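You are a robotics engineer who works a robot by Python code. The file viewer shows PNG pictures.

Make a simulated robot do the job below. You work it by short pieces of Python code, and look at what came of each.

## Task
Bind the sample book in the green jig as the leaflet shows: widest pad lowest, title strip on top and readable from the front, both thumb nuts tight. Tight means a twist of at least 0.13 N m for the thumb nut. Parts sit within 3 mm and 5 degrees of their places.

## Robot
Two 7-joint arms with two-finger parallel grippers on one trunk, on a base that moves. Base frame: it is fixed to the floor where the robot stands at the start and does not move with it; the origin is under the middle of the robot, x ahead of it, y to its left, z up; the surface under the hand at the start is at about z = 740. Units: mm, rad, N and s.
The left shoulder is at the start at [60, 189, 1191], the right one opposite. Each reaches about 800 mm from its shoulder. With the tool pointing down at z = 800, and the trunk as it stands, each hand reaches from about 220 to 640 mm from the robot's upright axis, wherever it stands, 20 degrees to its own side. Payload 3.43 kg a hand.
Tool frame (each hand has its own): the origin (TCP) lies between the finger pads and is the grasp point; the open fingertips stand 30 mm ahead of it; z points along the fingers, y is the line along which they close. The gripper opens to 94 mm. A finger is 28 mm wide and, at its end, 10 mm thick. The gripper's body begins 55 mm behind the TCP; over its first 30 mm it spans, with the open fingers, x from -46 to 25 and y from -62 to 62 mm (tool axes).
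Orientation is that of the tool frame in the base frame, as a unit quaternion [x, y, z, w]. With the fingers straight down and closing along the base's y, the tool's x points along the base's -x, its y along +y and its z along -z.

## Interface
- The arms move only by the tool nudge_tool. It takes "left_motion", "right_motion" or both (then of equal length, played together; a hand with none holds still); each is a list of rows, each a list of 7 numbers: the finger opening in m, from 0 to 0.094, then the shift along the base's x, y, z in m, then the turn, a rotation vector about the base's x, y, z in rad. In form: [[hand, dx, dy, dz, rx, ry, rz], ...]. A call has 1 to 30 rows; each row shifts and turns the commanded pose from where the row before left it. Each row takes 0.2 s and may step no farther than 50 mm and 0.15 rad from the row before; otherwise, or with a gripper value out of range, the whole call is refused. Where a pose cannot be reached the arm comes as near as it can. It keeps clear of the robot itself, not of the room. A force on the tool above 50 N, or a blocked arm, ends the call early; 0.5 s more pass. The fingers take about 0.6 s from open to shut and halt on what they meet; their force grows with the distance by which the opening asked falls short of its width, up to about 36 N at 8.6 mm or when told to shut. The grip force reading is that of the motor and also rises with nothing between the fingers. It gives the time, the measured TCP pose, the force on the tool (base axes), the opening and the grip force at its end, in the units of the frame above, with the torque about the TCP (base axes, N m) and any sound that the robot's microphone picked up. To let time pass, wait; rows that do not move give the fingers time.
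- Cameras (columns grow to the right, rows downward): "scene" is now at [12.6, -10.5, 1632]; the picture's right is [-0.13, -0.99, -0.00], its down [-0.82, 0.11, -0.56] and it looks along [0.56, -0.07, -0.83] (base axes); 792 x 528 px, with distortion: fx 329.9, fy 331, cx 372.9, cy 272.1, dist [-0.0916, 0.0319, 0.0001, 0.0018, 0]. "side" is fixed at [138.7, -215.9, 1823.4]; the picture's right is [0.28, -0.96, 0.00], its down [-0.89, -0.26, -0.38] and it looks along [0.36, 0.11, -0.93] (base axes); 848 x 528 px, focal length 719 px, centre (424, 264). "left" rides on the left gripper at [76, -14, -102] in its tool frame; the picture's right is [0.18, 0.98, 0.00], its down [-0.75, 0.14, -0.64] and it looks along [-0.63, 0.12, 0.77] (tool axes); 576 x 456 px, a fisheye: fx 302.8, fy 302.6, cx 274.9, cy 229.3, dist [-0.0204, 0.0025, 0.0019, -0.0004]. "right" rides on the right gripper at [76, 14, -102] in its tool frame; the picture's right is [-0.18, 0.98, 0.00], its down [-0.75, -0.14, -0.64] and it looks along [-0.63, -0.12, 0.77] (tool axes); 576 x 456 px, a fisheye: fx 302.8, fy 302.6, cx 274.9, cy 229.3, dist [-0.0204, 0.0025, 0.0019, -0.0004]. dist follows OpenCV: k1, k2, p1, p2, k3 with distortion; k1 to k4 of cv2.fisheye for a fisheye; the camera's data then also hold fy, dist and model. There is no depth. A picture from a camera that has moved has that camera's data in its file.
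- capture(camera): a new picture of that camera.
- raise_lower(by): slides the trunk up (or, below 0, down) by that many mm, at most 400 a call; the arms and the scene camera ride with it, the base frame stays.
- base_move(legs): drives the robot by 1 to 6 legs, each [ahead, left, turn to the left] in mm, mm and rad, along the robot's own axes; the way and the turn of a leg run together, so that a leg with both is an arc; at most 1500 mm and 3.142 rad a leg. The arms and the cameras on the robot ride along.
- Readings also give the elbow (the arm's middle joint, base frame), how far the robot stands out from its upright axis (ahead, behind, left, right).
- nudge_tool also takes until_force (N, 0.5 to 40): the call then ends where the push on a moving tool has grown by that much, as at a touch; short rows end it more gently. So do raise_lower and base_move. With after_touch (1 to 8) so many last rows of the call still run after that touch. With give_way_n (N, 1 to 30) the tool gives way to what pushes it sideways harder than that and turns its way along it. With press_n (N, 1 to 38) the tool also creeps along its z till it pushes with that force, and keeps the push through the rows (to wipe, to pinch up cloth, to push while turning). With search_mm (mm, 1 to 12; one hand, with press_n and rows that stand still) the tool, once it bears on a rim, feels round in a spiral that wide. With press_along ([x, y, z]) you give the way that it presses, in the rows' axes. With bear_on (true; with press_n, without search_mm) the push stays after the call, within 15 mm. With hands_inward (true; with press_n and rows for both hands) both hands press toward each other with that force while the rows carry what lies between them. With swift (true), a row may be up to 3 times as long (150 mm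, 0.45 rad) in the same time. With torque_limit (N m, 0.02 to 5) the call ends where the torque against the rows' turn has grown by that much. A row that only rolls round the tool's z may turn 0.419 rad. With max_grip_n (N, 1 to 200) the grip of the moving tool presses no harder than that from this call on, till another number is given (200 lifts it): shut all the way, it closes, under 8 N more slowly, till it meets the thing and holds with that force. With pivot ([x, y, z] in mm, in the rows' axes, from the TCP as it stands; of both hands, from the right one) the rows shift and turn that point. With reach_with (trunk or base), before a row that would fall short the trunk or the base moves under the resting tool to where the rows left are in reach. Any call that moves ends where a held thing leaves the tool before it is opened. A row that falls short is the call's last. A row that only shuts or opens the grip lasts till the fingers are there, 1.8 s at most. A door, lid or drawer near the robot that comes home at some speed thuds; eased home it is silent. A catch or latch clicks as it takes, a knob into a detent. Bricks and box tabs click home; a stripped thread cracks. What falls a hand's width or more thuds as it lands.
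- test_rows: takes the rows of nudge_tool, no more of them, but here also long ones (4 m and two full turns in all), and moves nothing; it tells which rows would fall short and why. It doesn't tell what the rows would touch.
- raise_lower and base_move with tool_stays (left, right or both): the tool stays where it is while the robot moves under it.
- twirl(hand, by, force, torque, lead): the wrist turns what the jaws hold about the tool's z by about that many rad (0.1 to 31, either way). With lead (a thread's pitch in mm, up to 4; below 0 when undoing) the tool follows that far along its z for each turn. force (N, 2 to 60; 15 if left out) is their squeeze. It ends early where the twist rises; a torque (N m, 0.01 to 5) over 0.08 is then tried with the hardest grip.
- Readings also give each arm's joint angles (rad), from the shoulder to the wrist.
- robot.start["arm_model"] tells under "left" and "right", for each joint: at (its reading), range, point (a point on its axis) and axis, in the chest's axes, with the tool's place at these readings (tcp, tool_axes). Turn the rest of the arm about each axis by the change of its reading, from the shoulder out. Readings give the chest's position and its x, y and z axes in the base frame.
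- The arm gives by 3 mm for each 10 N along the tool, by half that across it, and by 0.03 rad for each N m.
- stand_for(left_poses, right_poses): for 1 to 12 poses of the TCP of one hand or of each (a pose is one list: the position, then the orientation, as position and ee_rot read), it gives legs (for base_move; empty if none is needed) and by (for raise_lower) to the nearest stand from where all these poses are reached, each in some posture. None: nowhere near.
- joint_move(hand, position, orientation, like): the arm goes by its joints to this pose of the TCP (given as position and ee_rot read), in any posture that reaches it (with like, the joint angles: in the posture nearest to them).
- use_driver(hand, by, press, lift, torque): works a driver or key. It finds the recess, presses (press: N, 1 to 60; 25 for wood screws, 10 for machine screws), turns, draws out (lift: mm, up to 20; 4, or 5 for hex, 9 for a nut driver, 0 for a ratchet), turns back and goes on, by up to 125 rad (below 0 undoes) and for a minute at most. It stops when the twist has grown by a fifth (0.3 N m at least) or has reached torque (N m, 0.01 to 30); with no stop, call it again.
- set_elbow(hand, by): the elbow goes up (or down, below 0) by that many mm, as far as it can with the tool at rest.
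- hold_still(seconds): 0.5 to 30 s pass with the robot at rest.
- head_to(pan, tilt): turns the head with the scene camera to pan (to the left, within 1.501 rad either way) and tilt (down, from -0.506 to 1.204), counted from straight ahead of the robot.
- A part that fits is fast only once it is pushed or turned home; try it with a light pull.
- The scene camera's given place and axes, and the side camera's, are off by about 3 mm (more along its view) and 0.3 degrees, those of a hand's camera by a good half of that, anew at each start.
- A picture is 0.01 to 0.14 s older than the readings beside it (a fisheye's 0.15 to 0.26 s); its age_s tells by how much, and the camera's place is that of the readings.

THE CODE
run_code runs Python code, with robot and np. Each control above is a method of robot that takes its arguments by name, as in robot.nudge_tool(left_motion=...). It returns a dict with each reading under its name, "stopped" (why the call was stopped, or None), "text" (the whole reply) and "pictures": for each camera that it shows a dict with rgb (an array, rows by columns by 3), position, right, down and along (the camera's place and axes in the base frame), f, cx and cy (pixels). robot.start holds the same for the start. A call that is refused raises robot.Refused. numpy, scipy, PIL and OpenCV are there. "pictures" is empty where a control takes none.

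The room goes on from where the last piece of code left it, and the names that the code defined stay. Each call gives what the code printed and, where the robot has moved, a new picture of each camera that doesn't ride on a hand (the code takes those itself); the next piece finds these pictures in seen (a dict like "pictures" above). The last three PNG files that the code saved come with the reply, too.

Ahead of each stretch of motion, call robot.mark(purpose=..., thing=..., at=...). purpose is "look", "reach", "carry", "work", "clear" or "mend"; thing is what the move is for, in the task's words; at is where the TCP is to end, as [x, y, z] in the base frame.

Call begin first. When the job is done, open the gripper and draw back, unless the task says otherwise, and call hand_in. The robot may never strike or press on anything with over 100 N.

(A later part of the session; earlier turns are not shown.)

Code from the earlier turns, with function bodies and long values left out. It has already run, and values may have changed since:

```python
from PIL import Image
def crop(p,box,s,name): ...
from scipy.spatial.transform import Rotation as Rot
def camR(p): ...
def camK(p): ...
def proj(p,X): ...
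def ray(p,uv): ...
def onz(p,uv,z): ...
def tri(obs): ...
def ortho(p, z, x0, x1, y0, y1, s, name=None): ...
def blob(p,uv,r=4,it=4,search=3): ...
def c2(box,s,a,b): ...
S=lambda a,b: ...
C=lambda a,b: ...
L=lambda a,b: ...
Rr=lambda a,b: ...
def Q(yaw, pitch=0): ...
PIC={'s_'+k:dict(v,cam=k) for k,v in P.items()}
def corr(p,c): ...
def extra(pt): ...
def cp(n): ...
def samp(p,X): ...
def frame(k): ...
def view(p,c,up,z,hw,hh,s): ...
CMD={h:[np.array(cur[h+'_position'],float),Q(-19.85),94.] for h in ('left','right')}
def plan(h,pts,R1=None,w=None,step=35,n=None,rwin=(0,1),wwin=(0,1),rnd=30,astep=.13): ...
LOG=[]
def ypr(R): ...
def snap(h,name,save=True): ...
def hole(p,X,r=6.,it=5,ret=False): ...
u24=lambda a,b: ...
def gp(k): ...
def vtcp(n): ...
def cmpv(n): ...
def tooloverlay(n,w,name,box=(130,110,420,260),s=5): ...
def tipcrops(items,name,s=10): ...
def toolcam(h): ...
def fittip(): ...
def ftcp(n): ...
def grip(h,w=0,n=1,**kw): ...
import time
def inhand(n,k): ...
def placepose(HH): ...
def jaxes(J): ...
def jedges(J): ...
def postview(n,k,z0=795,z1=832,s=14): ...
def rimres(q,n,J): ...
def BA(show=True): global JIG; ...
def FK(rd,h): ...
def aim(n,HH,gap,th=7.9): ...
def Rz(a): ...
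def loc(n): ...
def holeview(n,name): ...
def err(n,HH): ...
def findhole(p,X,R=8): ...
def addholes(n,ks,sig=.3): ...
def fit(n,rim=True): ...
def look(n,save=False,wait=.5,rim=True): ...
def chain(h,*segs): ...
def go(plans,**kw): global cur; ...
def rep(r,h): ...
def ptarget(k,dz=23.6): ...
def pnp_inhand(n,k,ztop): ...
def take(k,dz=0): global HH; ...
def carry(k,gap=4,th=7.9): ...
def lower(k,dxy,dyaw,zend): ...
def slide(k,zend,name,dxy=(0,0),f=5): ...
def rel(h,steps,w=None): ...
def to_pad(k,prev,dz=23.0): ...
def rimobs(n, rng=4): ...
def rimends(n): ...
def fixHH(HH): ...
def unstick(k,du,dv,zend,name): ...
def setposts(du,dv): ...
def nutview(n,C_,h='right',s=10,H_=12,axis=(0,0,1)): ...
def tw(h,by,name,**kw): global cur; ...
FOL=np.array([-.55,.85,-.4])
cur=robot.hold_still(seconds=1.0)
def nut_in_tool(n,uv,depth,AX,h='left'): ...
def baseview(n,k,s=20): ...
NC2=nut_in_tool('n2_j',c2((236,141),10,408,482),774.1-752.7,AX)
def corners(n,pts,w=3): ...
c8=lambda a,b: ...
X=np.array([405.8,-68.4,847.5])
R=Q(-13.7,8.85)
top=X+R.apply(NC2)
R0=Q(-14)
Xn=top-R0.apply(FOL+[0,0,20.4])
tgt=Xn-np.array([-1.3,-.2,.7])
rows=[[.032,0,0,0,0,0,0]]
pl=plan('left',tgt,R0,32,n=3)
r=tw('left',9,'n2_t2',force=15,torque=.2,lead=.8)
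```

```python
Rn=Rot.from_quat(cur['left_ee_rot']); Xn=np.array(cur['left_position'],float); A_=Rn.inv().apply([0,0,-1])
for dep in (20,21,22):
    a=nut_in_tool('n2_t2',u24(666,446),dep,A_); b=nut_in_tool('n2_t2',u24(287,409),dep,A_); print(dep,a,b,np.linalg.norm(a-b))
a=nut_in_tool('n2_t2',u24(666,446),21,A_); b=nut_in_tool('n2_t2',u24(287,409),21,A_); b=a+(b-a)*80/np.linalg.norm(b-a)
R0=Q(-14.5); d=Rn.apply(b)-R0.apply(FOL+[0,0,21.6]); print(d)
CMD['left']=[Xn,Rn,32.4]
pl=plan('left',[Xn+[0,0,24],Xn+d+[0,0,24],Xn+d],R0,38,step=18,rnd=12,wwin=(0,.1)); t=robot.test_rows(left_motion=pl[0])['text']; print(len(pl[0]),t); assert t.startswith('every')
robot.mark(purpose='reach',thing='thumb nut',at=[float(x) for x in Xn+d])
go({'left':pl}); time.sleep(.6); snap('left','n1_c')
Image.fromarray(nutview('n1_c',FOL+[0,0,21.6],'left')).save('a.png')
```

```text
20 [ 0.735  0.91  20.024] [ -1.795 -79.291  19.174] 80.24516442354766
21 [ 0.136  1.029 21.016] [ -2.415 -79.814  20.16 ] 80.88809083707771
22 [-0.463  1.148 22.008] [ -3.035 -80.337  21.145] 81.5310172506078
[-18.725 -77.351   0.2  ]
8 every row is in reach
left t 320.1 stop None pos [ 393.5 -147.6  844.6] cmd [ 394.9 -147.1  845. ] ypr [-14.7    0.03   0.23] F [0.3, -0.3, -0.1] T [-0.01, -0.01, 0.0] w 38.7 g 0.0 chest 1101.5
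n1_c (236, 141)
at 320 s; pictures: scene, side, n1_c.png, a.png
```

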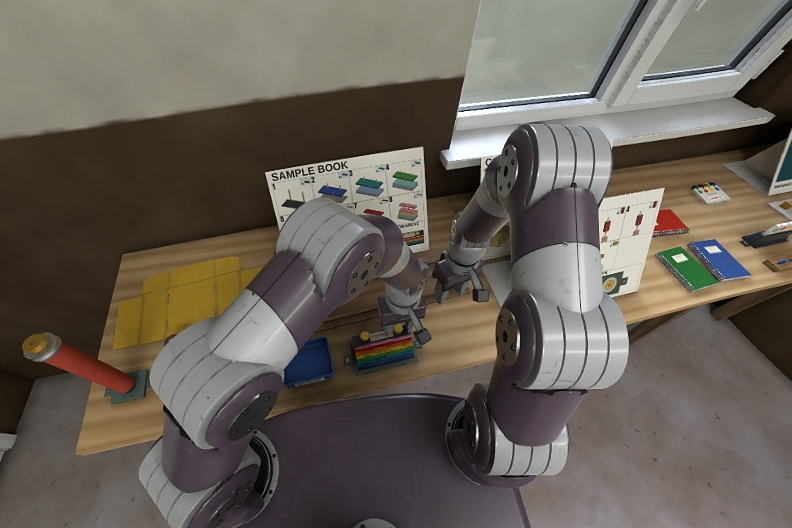

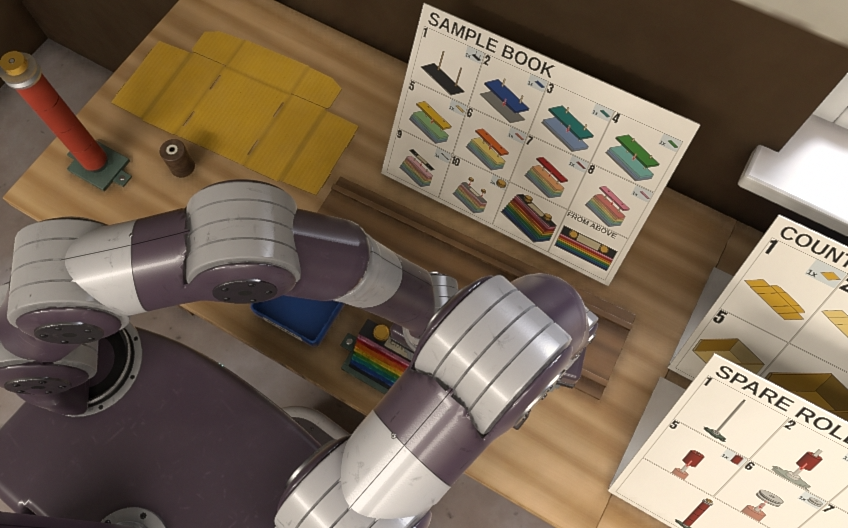

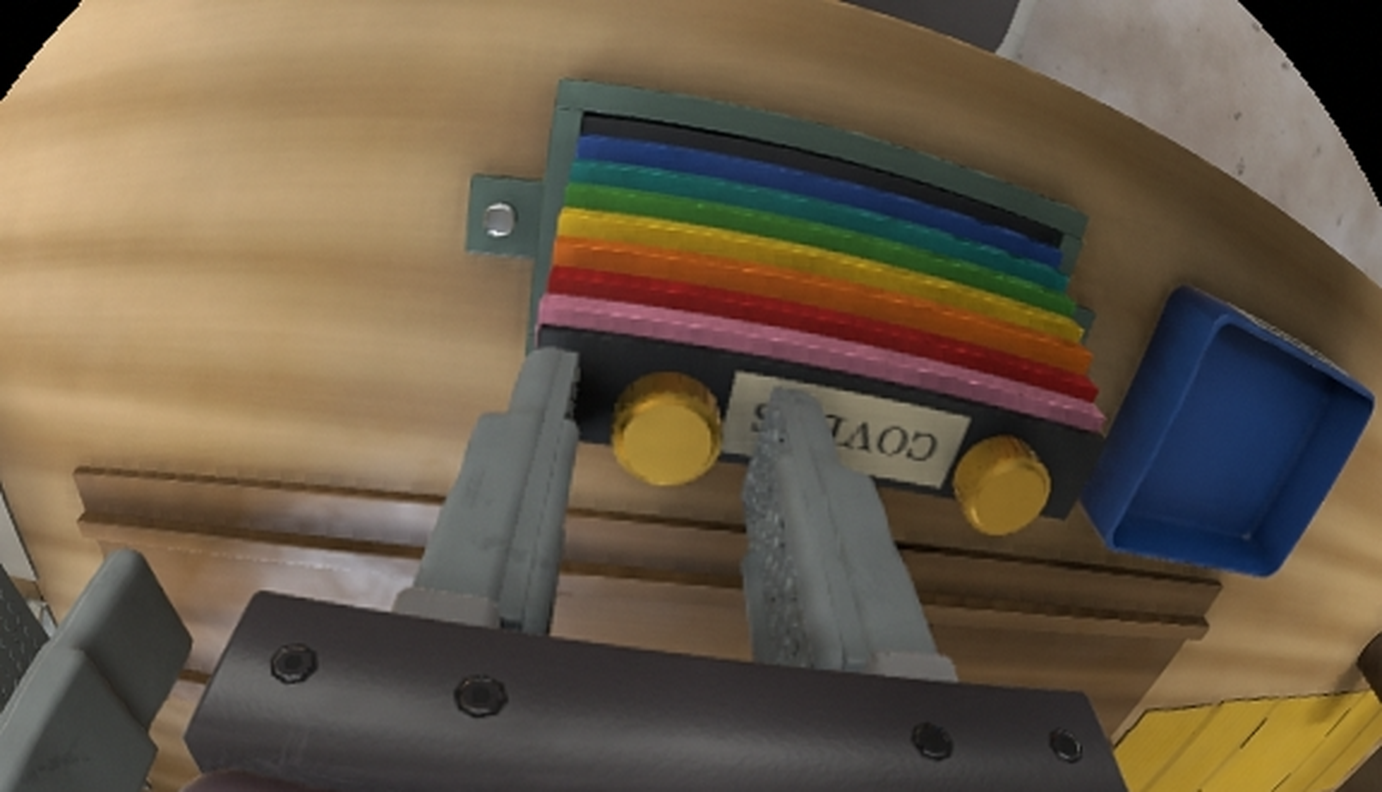

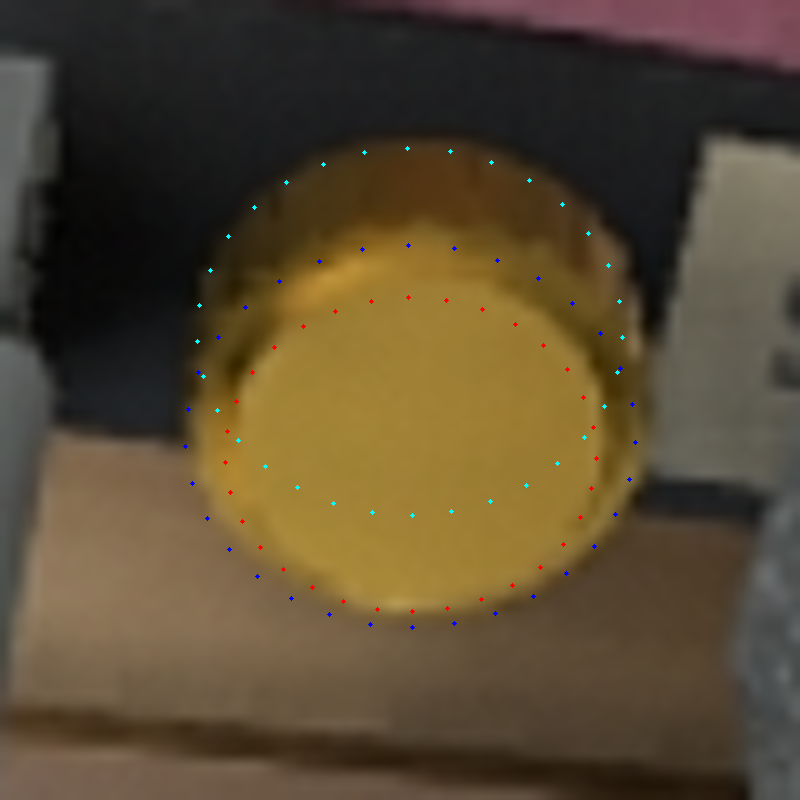

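```python
robot.mark(purpose='work',thing='thumb nut',at=[393,-147,845])
go({'left':([[0,-.0006,.0005,0,0,0,0],[0,0,0,0,0,0,0]],[CMD['left'][0]+[-.6,.5,0],CMD['left'][1],0])}); time.sleep(.4)
y0=ypr(Rot.from_quat(cur['left_ee_rot']))[0]
cur=robot.nudge_tool(left_motion=[[0,0,0,0,0,0,-.015]]*24,torque_limit=.18); rep(cur,'left'); print(ypr(Rot.from_quat(cur['left_ee_rot']))[0]-y0)
snap('left','n1_c2');
```

```text
left t 320.9 stop None pos [ 393.  -147.1  844.7] cmd [ 394.3 -146.6  845. ] ypr [-14.7   -0.45   0.06] F [1.9, -2.8, 3.1] T [0.03, 0.01, -0.05] w 20.8 g 36.6 chest 1101.5
left t 327.5 stop None pos [ 394.8 -147.   844.2] cmd [ 394.3 -146.6  845. ] ypr [-34.8    0.11  -0.03] F [-1.8, -1.6, 2.3] T [0.03, 0.04, 0.11] w 19.2 g 35.9 chest 1101.0
-20.098817231995653
at 327 s; pictures: scene, side, n1_c2.png
```

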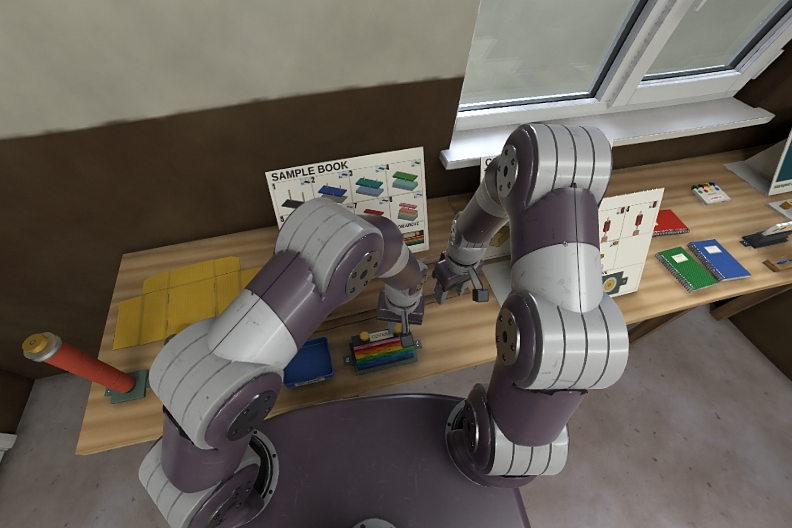

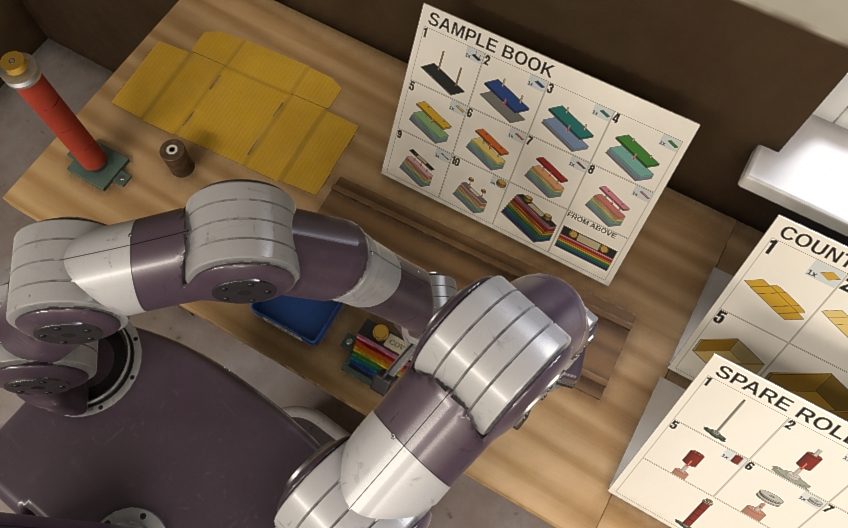

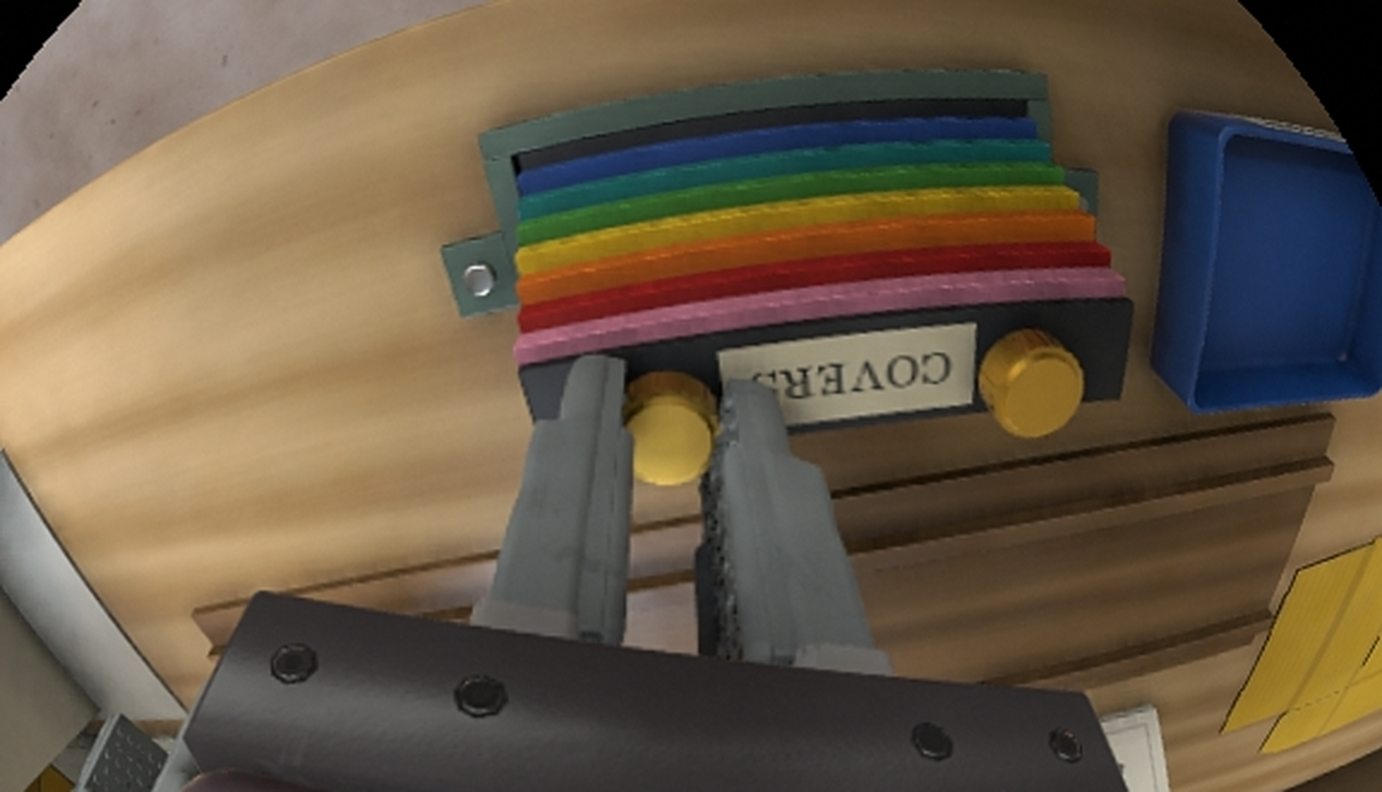

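```python
print(CMD)
print(cur.keys())
print(cur['text'])
p=snap('left','chk_a',True)
```

```text
{'left': [array([ 394.275, -146.551,  845.   ]), Rotation.from_matrix(array([[-0.968,  0.25 ,  0.   ],
                            [ 0.25 ,  0.968,  0.   ],
                            [ 0.   ,  0.   , -1.   ]])), 0], 'right': [array([ 400., -285.,  885.]), Rotation.from_matrix(array([[-1.,  0.,  0.],
                            [ 0.,  1.,  0.],
                            [ 0.,  0., -1.]])), 45]}
dict_keys(['stopped', 'text', 'time', 'left_position', 'left_ee_rot', 'left_contact_force', 'left_torque', 'left_width', 'left_grasp_force', 'left_joint angles', 'left_elbow', 'right_position', 'right_ee_rot', 'right_contact_force', 'right_torque', 'right_width', 'right_grasp_force', 'right_joint angles', 'right_elbow', "left joints allow a turn about the tool's z of", 'trunk travel left (down, up)', 'robot x, y, heading', 'stands out', 'chest position', 'chest axes', 'head pan, tilt', 'pictures'])
time: 327.5
left_position: [394.8, -147.0, 844.2]
left_ee_rot: [0.299, 0.954, 0.0, -0.001]
left_contact_force: [-1.8, -1.6, 2.3]
left_torque: [0.03, 0.04, 0.11]
left_width: 19.2
left_grasp_force: 35.9
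left_joint angles: [-0.82, 0.599, 0.517, 1.529, 0.005, 0.496, 0.553]
left_elbow: [327.7, 1.6, 1272.7]
right_position: [400.1, -287.0, 884.7]
right_ee_rot: [0.0, 1.0, 0.001, 0.002]
right_contact_force: [-0.1, 0.7, 0.5]
right_torque: [-0.04, -0.01, -0.02]
right_width: 45.4
right_grasp_force: 0.0
right_joint angles: [0.152, 0.358, 0.497, 1.897, 0.002, 0.382, -0.499]
right_elbow: [279.8, -222.7, 1328.9]
left joints allow a turn about the tool's z of: [3.491, -2.443]
trunk travel left (down, up): [-674.0, 316.0]
robot x, y, heading: [113.5, 72.1, -0.347]
stands out: [439.0, 265.0, 280.0, 294.0]
chest position: [114.0, 68.8, 1101.0]
chest axes: [[0.9408, -0.339, -0.001], [0.339, 0.9408, 0.0012], [0.0005, -0.0015, 1.0]]
head pan, tilt: [-0.127, 0.974]
at 327 s; pictures: chk_a.png
```

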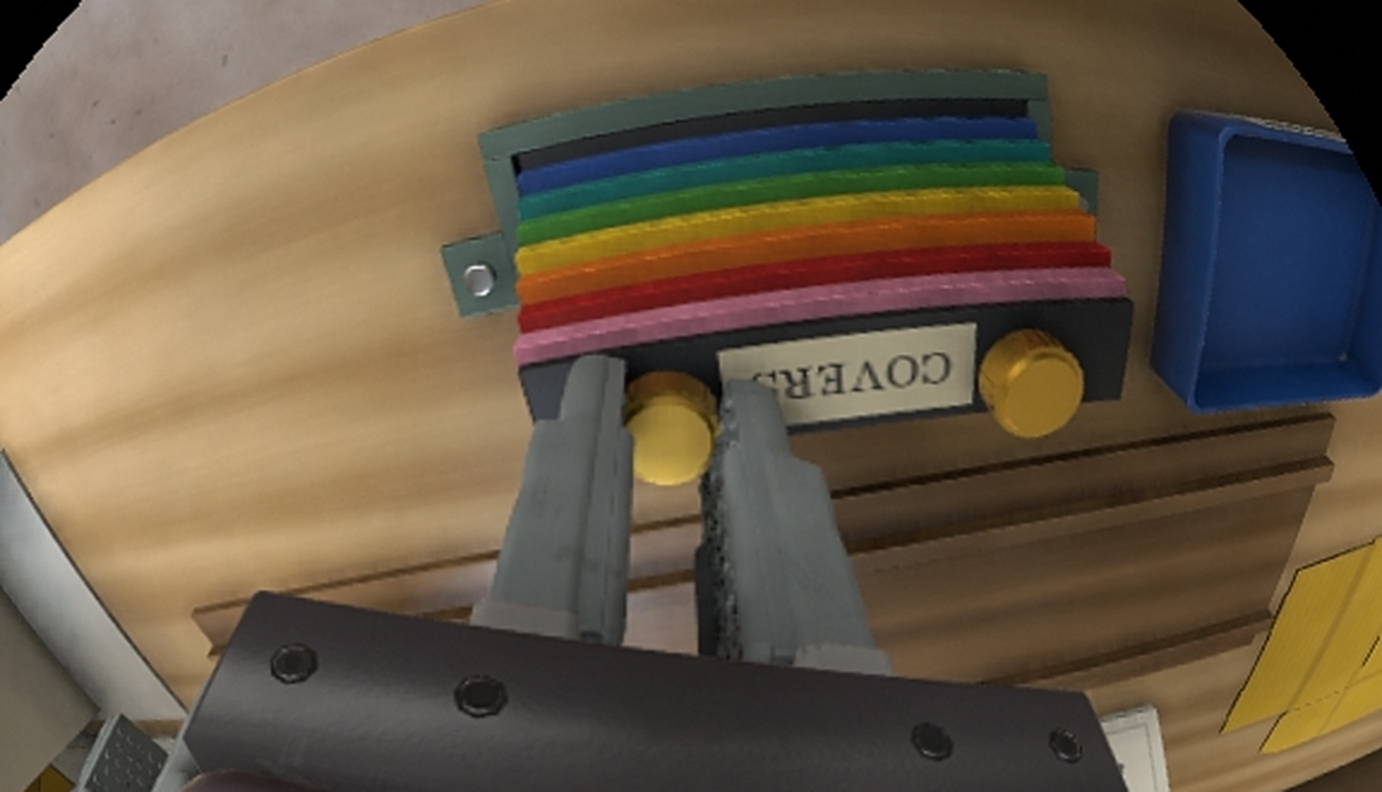

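```python
ks=list(PIC.keys()); print(ks[-8:])
from PIL import Image
ims=[]
for k in ks[-4:]:
    a=PIC[k]['rgb']; print(k,a.shape,np.round(PIC[k]['position'],1))
    ims.append(np.array(Image.fromarray(a).crop((240,140,320,220)).resize((640,640),Image.LANCZOS)))
Image.fromarray(np.vstack([np.hstack(ims[:2]),np.hstack(ims[2:])])).save('cmp.png')
for l in LOG[-6:]:
    r=l[3]; print(l[0], r['time'], r[l[0]+'_position'], r[l[0]+'_contact_force'], r[l[0]+'_torque'], r[l[0]+'_width'])
```

```text
['rp5', 'n2_t', 'rp6', 'n2_t2', 'rp7', 'n1_c', 'n1_c2', 'chk_a']
rp7 (456, 576, 3) [ 323.2 -272.3  985.6]
n1_c (456, 576, 3) [ 317.1 -141.9  946.3]
n1_c2 (456, 576, 3) [ 323.2 -115.2  946.6]
chk_a (456, 576, 3) [ 323.2 -115.2  946.6]
left 226.1 [407.4, -69.3, 868.7] [0.4, 0.3, -0.3] [0.0, 0.02, -0.03] 20.5
left 228.0 [404.3, -68.1, 855.7] [-0.3, -1.1, 0.5] [0.04, 0.01, -0.04] 20.0
left 230.0 [405.9, -68.2, 848.4] [0.2, -0.4, 2.2] [0.0, 0.05, 0.06] 20.0
left 231.3 [410.5, -69.4, 847.0] [0.3, 0.0, 0.0] [0.01, 0.01, -0.01] 31.5
left 320.1 [393.5, -147.6, 844.6] [0.3, -0.3, -0.1] [-0.01, -0.01, 0.0] 38.7
left 320.9 [393.0, -147.1, 844.7] [1.9, -2.8, 3.1] [0.03, 0.01, -0.05] 20.8
at 327 s; pictures: cmp.png
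```

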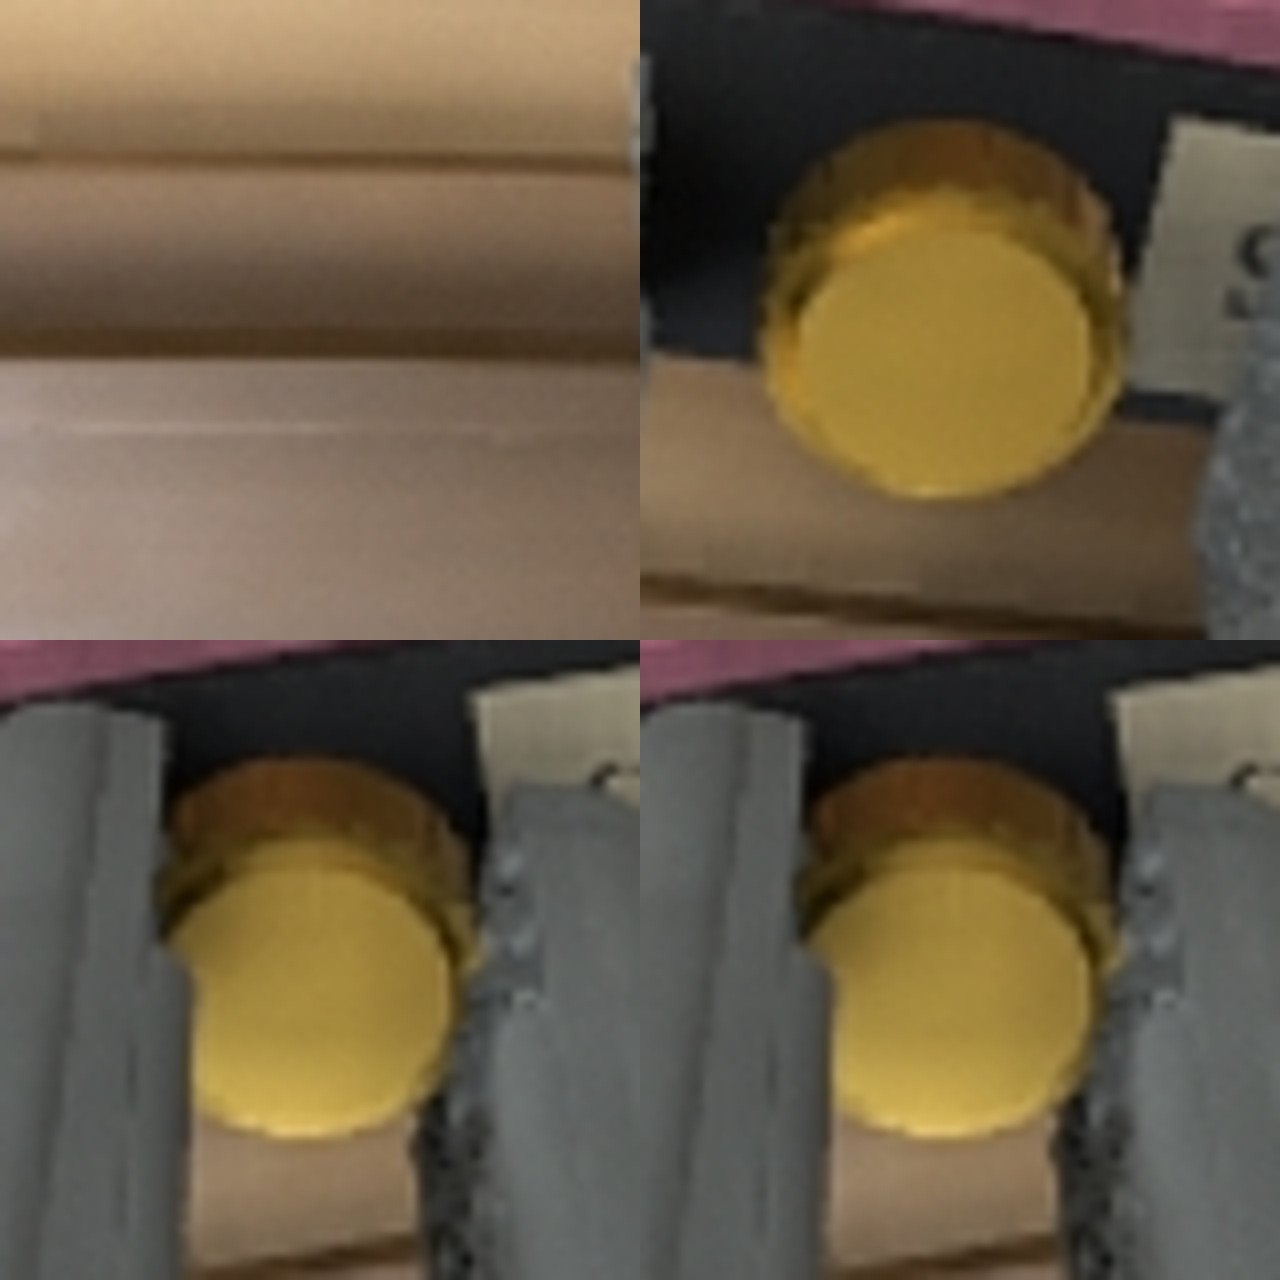

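```python
CMD['left'][1]=Q(-35.1,0)
robot.mark(purpose='work',thing='right thumb nut',at=[394.3,-146.6,845])
rows=[[0,0,0,0,0,0,-0.04]]*16
r=robot.nudge_tool(left_motion=rows,torque_limit=0.10); cur=r; rep(r,'left')
r=robot.hold_still(seconds=0.5); rep(r,'left')
p=snap('left','chk_b',True)
```

```text
left t 332.9 stop stopped in row 13 (left hand): the torque grew by the amount asked; the commanded pose is now the measured one pos [ 395.  -147.4  844.2] cmd [ 394.3 -146.6  845. ] ypr [-62.52  -0.22  -0.14] F [-0.2, -1.7, 0.5] T [-0.04, -0.09, -0.08] w 19.2 g 35.9 chest 1100.9
left t 333.4 stop None pos [ 395.  -147.4  844.2] cmd [ 394.3 -146.6  845. ] ypr [-62.52  -0.22  -0.14] F [-0.2, -2.3, 0.3] T [-0.05, -0.08, -0.02] w 19.2 g 35.8 chest 1100.9
at 333 s; pictures: scene, side, chk_b.png
```

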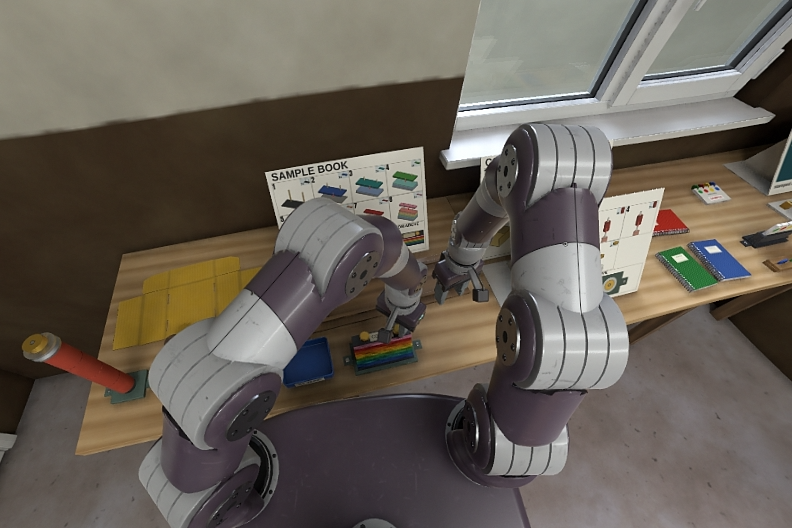

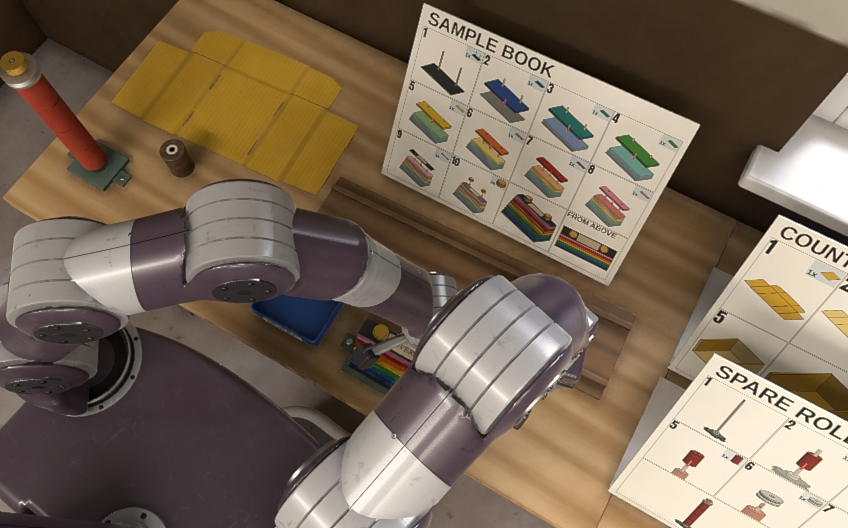

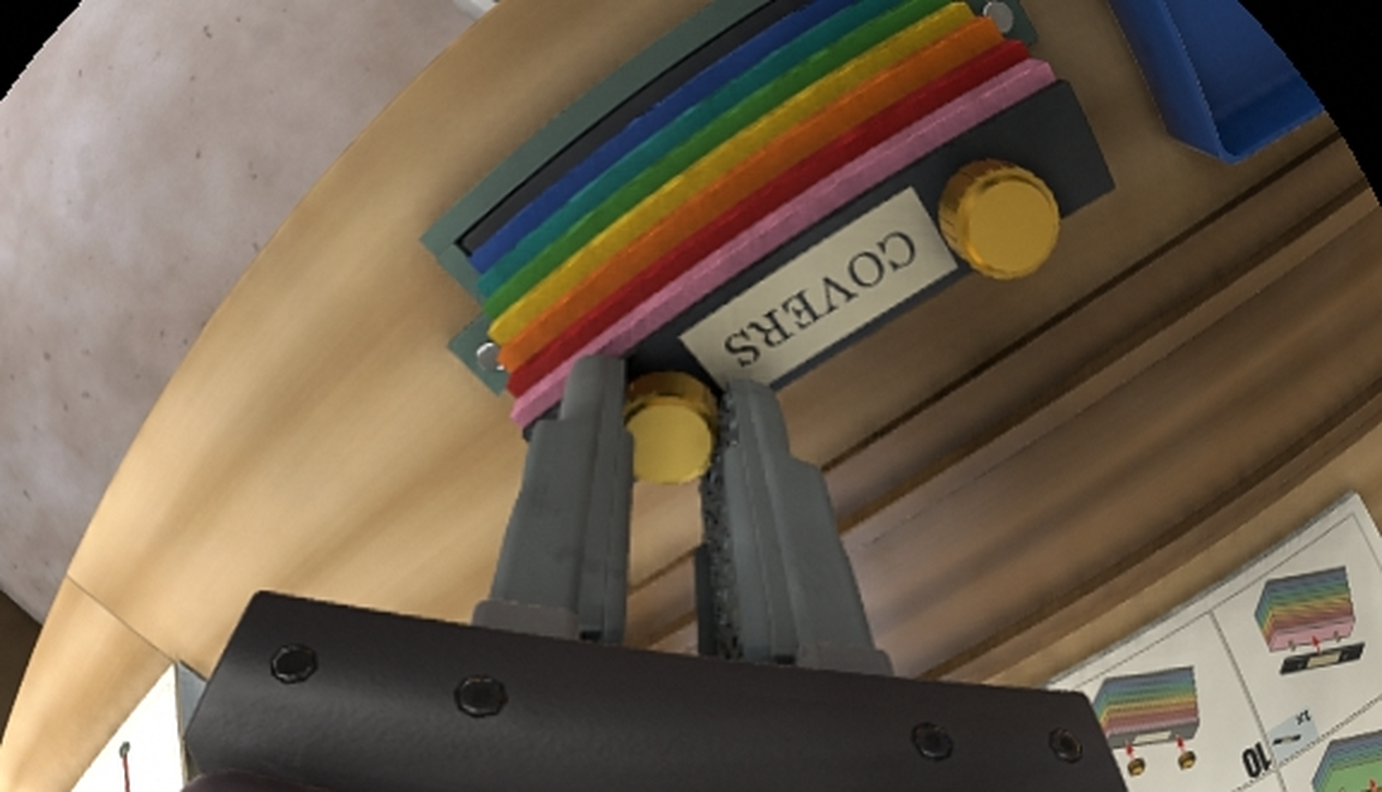

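```python
robot.mark(purpose='work',thing='right thumb nut',at=[395,-147.4,844.2])
rows=[[0,0,0,0,0,0,-0.03]]*3+[[0,0,0,0,0,0,0]]*2
r=robot.nudge_tool(left_motion=rows,torque_limit=0.35); cur=r; rep(r,'left')
for i in range(5):
    c=robot.capture(camera='left'); print(c.get('time'),c.get('left_torque'),c.get('left_contact_force'))
```

```text
left t 335.3 stop None pos [ 394.4 -147.5  844.1] cmd [ 394.3 -146.6  845. ] ypr [-67.    -0.13  -0.19] F [-0.6, -1.1, 3.2] T [-0.07, -0.01, 0.09] w 19.2 g 35.6 chest 1101.0
None None None
None None None
None None None
None None None
None None None
at 335 s; pictures: scene, side
```

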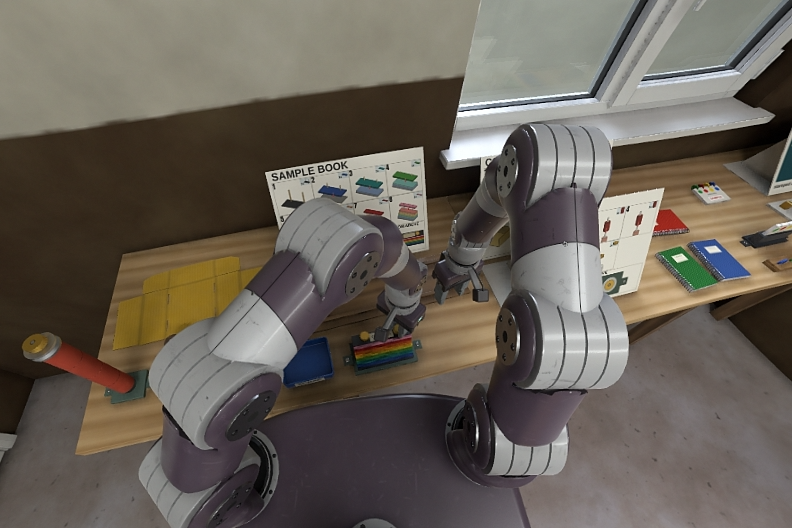

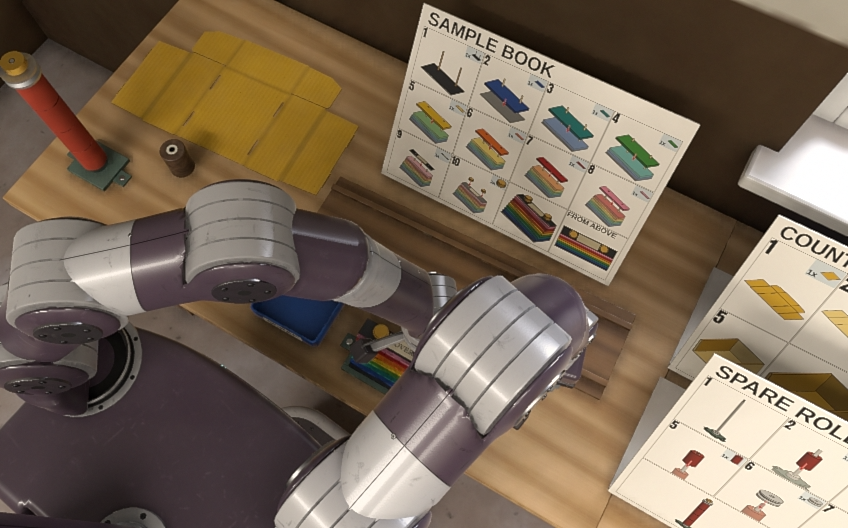

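```python
for i in range(6):
    r=robot.hold_still(seconds=0.5); print(r['time'],r['left_torque'],r['left_contact_force'],ypr(Rot.from_quat(r['left_ee_rot'])).round(2), r['right_torque'])
print(r['text'])
```

```text
335.8 [-0.02, -0.07, 0.09] [0.0, -2.2, 2.6] [-67.    -0.13  -0.19] [0.02, 0.0, -0.01]
336.3 [0.0, -0.02, 0.06] [-1.3, -1.8, 2.6] [-67.    -0.13  -0.19] [-0.01, 0.02, 0.0]
336.8 [-0.02, -0.05, 0.08] [-0.4, -1.5, 1.8] [-67.    -0.13  -0.19] [0.0, 0.0, -0.01]
337.4 [-0.03, -0.04, 0.03] [-1.0, -1.4, 3.1] [-67.    -0.13  -0.19] [-0.01, -0.01, -0.02]
337.9 [-0.01, -0.07, 0.11] [0.3, -1.4, 2.2] [-67.    -0.13  -0.19] [-0.03, 0.01, -0.03]
338.4 [-0.04, -0.01, 0.05] [-0.6, -1.3, 1.7] [-67.    -0.13  -0.19] [-0.01, -0.04, -0.01]
time: 338.4
left_position: [394.5, -147.4, 844.1]
left_ee_rot: [0.552, 0.834, -0.002, 0.0]
left_contact_force: [-0.6, -1.3, 1.7]
left_mean force: [-0.53, -1.32, 2.56]
left_torque: [-0.04, -0.01, 0.05]
left_width: 19.2
left_grasp_force: 35.4
left_joint angles: [-0.82, 0.595, 0.52, 1.529, 0.009, 0.492, -0.012]
left_elbow: [331.7, 2.6, 1269.1]
right_position: [400.1, -287.2, 884.6]
right_ee_rot: [0.0, 1.0, 0.001, 0.002]
right_contact_force: [0.0, 1.4, 0.1]
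right_mean force: [0.28, 0.51, -0.18]
right_torque: [-0.01, -0.04, -0.01]
right_width: 45.4
right_grasp_force: 0.0
right_joint angles: [0.152, 0.358, 0.497, 1.897, 0.002, 0.382, -0.499]
right_elbow: [280.4, -222.2, 1328.0]
trunk travel left (down, up): [-674.0, 316.0]
robot x, y, heading: [113.5, 72.0, -0.347]
stands out: [439.0, 265.0, 280.0, 294.0]
chest position: [114.3, 68.7, 1101.0]
chest axes: [[0.9408, -0.3391, -0.0013], [0.3391, 0.9408, 0.0012], [0.0008, -0.0016, 1.0]]
head pan, tilt: [-0.127, 0.974]
at 338 s; pictures: scene, side
```

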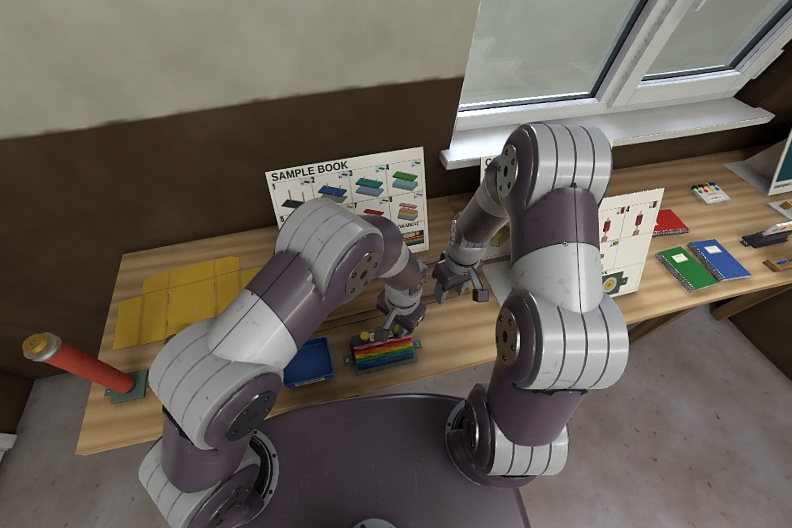

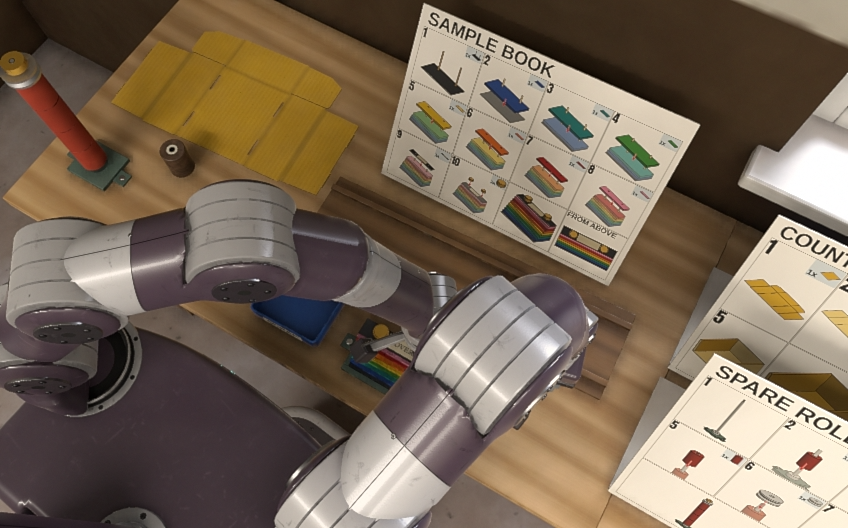

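```python
robot.mark(purpose='work',thing='right thumb nut',at=[394.5,-147.4,844.1])
rows=[[0,0,0,0,0,0,-0.04]]*18
r=robot.nudge_tool(left_motion=rows,torque_limit=0.11); cur=r; rep(r,'left')
print(r['text'])
p=snap('left','chk_c',True)
```

```text
left t 339.1 stop stopped in row 2 (left hand): the torque grew by the amount asked; the commanded pose is now the measured one pos [ 394.7 -147.4  844.1] cmd [ 394.3 -146.6  845. ] ypr [-68.14  -0.06  -0.09] F [0.5, -0.3, 0.5] T [-0.05, -0.05, -0.07] w 19.2 g 36.2 chest 1101.1
time: 339.1
left_position: [394.7, -147.4, 844.1]
left_ee_rot: [0.56, 0.828, -0.001, 0.0]
left_contact_force: [0.5, -0.3, 0.5]
left_torque: [-0.05, -0.05, -0.07]
left_width: 19.2
left_grasp_force: 36.2
left_joint angles: [-0.822, 0.595, 0.52, 1.531, 0.007, 0.492, -0.028]
left_elbow: [331.5, 1.0, 1272.5]
right_position: [400.3, -287.2, 884.5]
right_ee_rot: [0.0, 1.0, 0.001, 0.002]
right_contact_force: [-0.3, -0.6, 1.0]
right_torque: [0.03, 0.02, 0.01]
right_width: 45.4
right_grasp_force: 0.1
right_joint angles: [0.152, 0.358, 0.497, 1.899, 0.002, 0.382, -0.499]
right_elbow: [281.3, -223.3, 1327.2]
left joints allow a turn about the tool's z of: [2.967, -2.967]
trunk travel left (down, up): [-674.0, 316.0]
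robot x, y, heading: [113.5, 72.0, -0.347]
stands out: [440.0, 265.0, 280.0, 294.0]
chest position: [114.2, 70.2, 1101.1]
chest axes: [[0.9408, -0.3391, -0.0015], [0.3391, 0.9408, 0.0012], [0.001, -0.0017, 1.0]]
head pan, tilt: [-0.127, 0.974]
stopped in row 2 (left hand): the torque grew by the amount asked; the commanded pose is now the measured one
at 339 s; pictures: scene, side, chk_c.png
```

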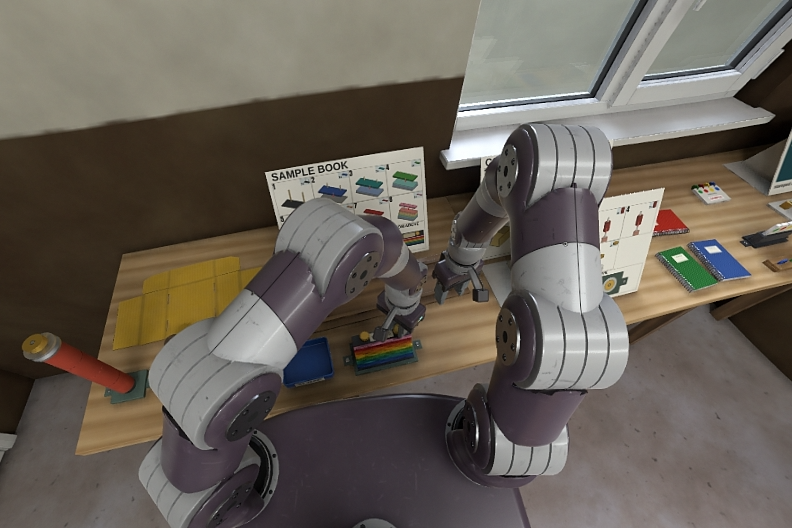

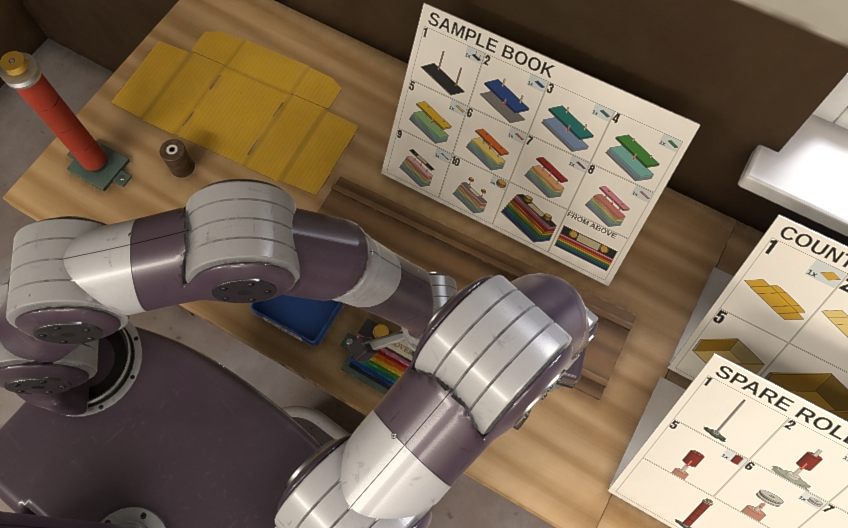

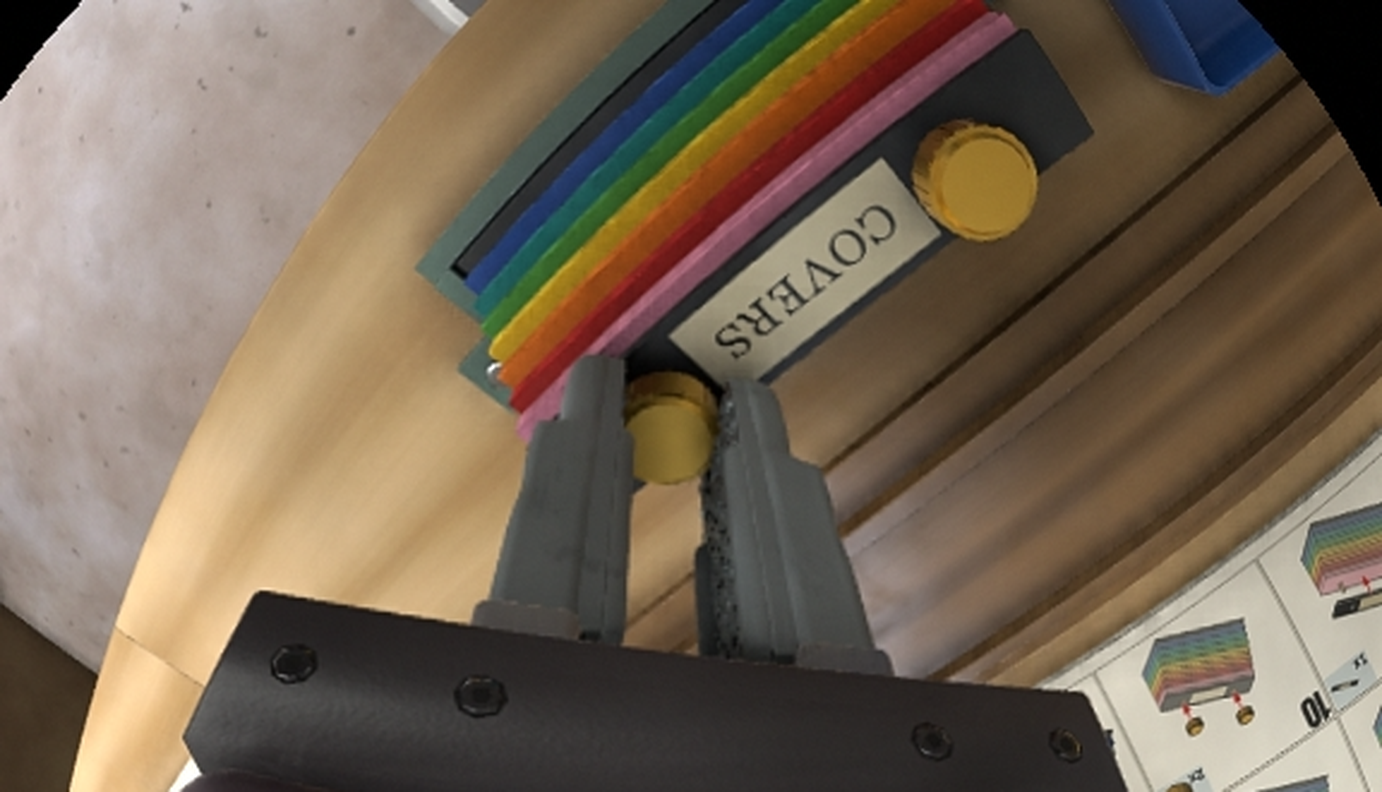

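```python
robot.mark(purpose='work',thing='right thumb nut',at=[394.7,-147.4,844.1])
rows=[[0,0,0,0,0,0,-0.04]]*16
r=robot.nudge_tool(left_motion=rows,torque_limit=0.25); cur=r; rep(r,'left')
```

```text
left t 342.3 stop stopped in row 10 (left hand): the torque grew by the amount asked; the commanded pose is now the measured one pos [ 394.3 -147.5  844.1] cmd [ 394.3 -146.6  845. ] ypr [-85.95   0.17  -0.32] F [0.9, -0.6, -0.6] T [-0.07, -0.04, -0.04] w 19.3 g 36.3 chest 1101.1
at 342 s; pictures: scene, side
```

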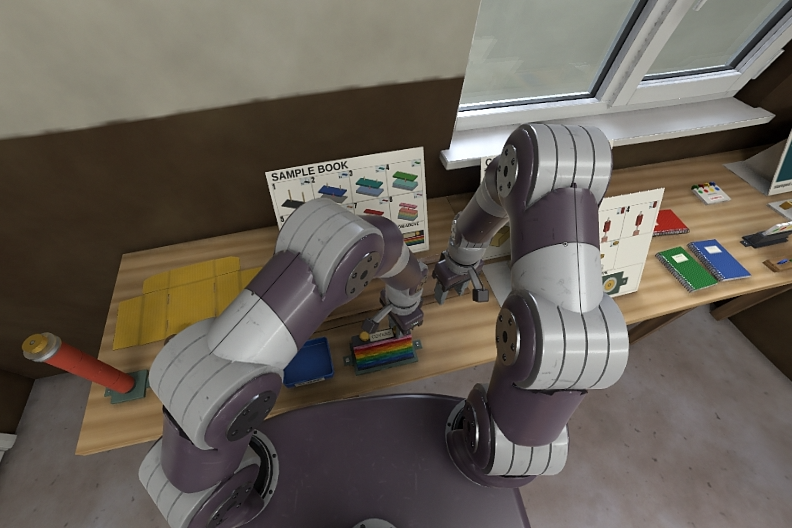

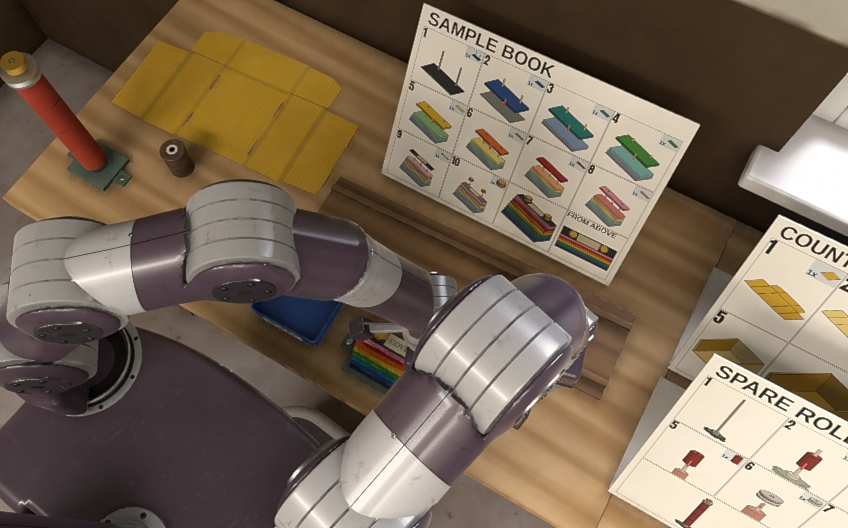

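```python
print(FOL)
p=snap('left','chk_d',True)
```

```text
[-0.55  0.85 -0.4 ]
at 342 s; pictures: chk_d.png
```

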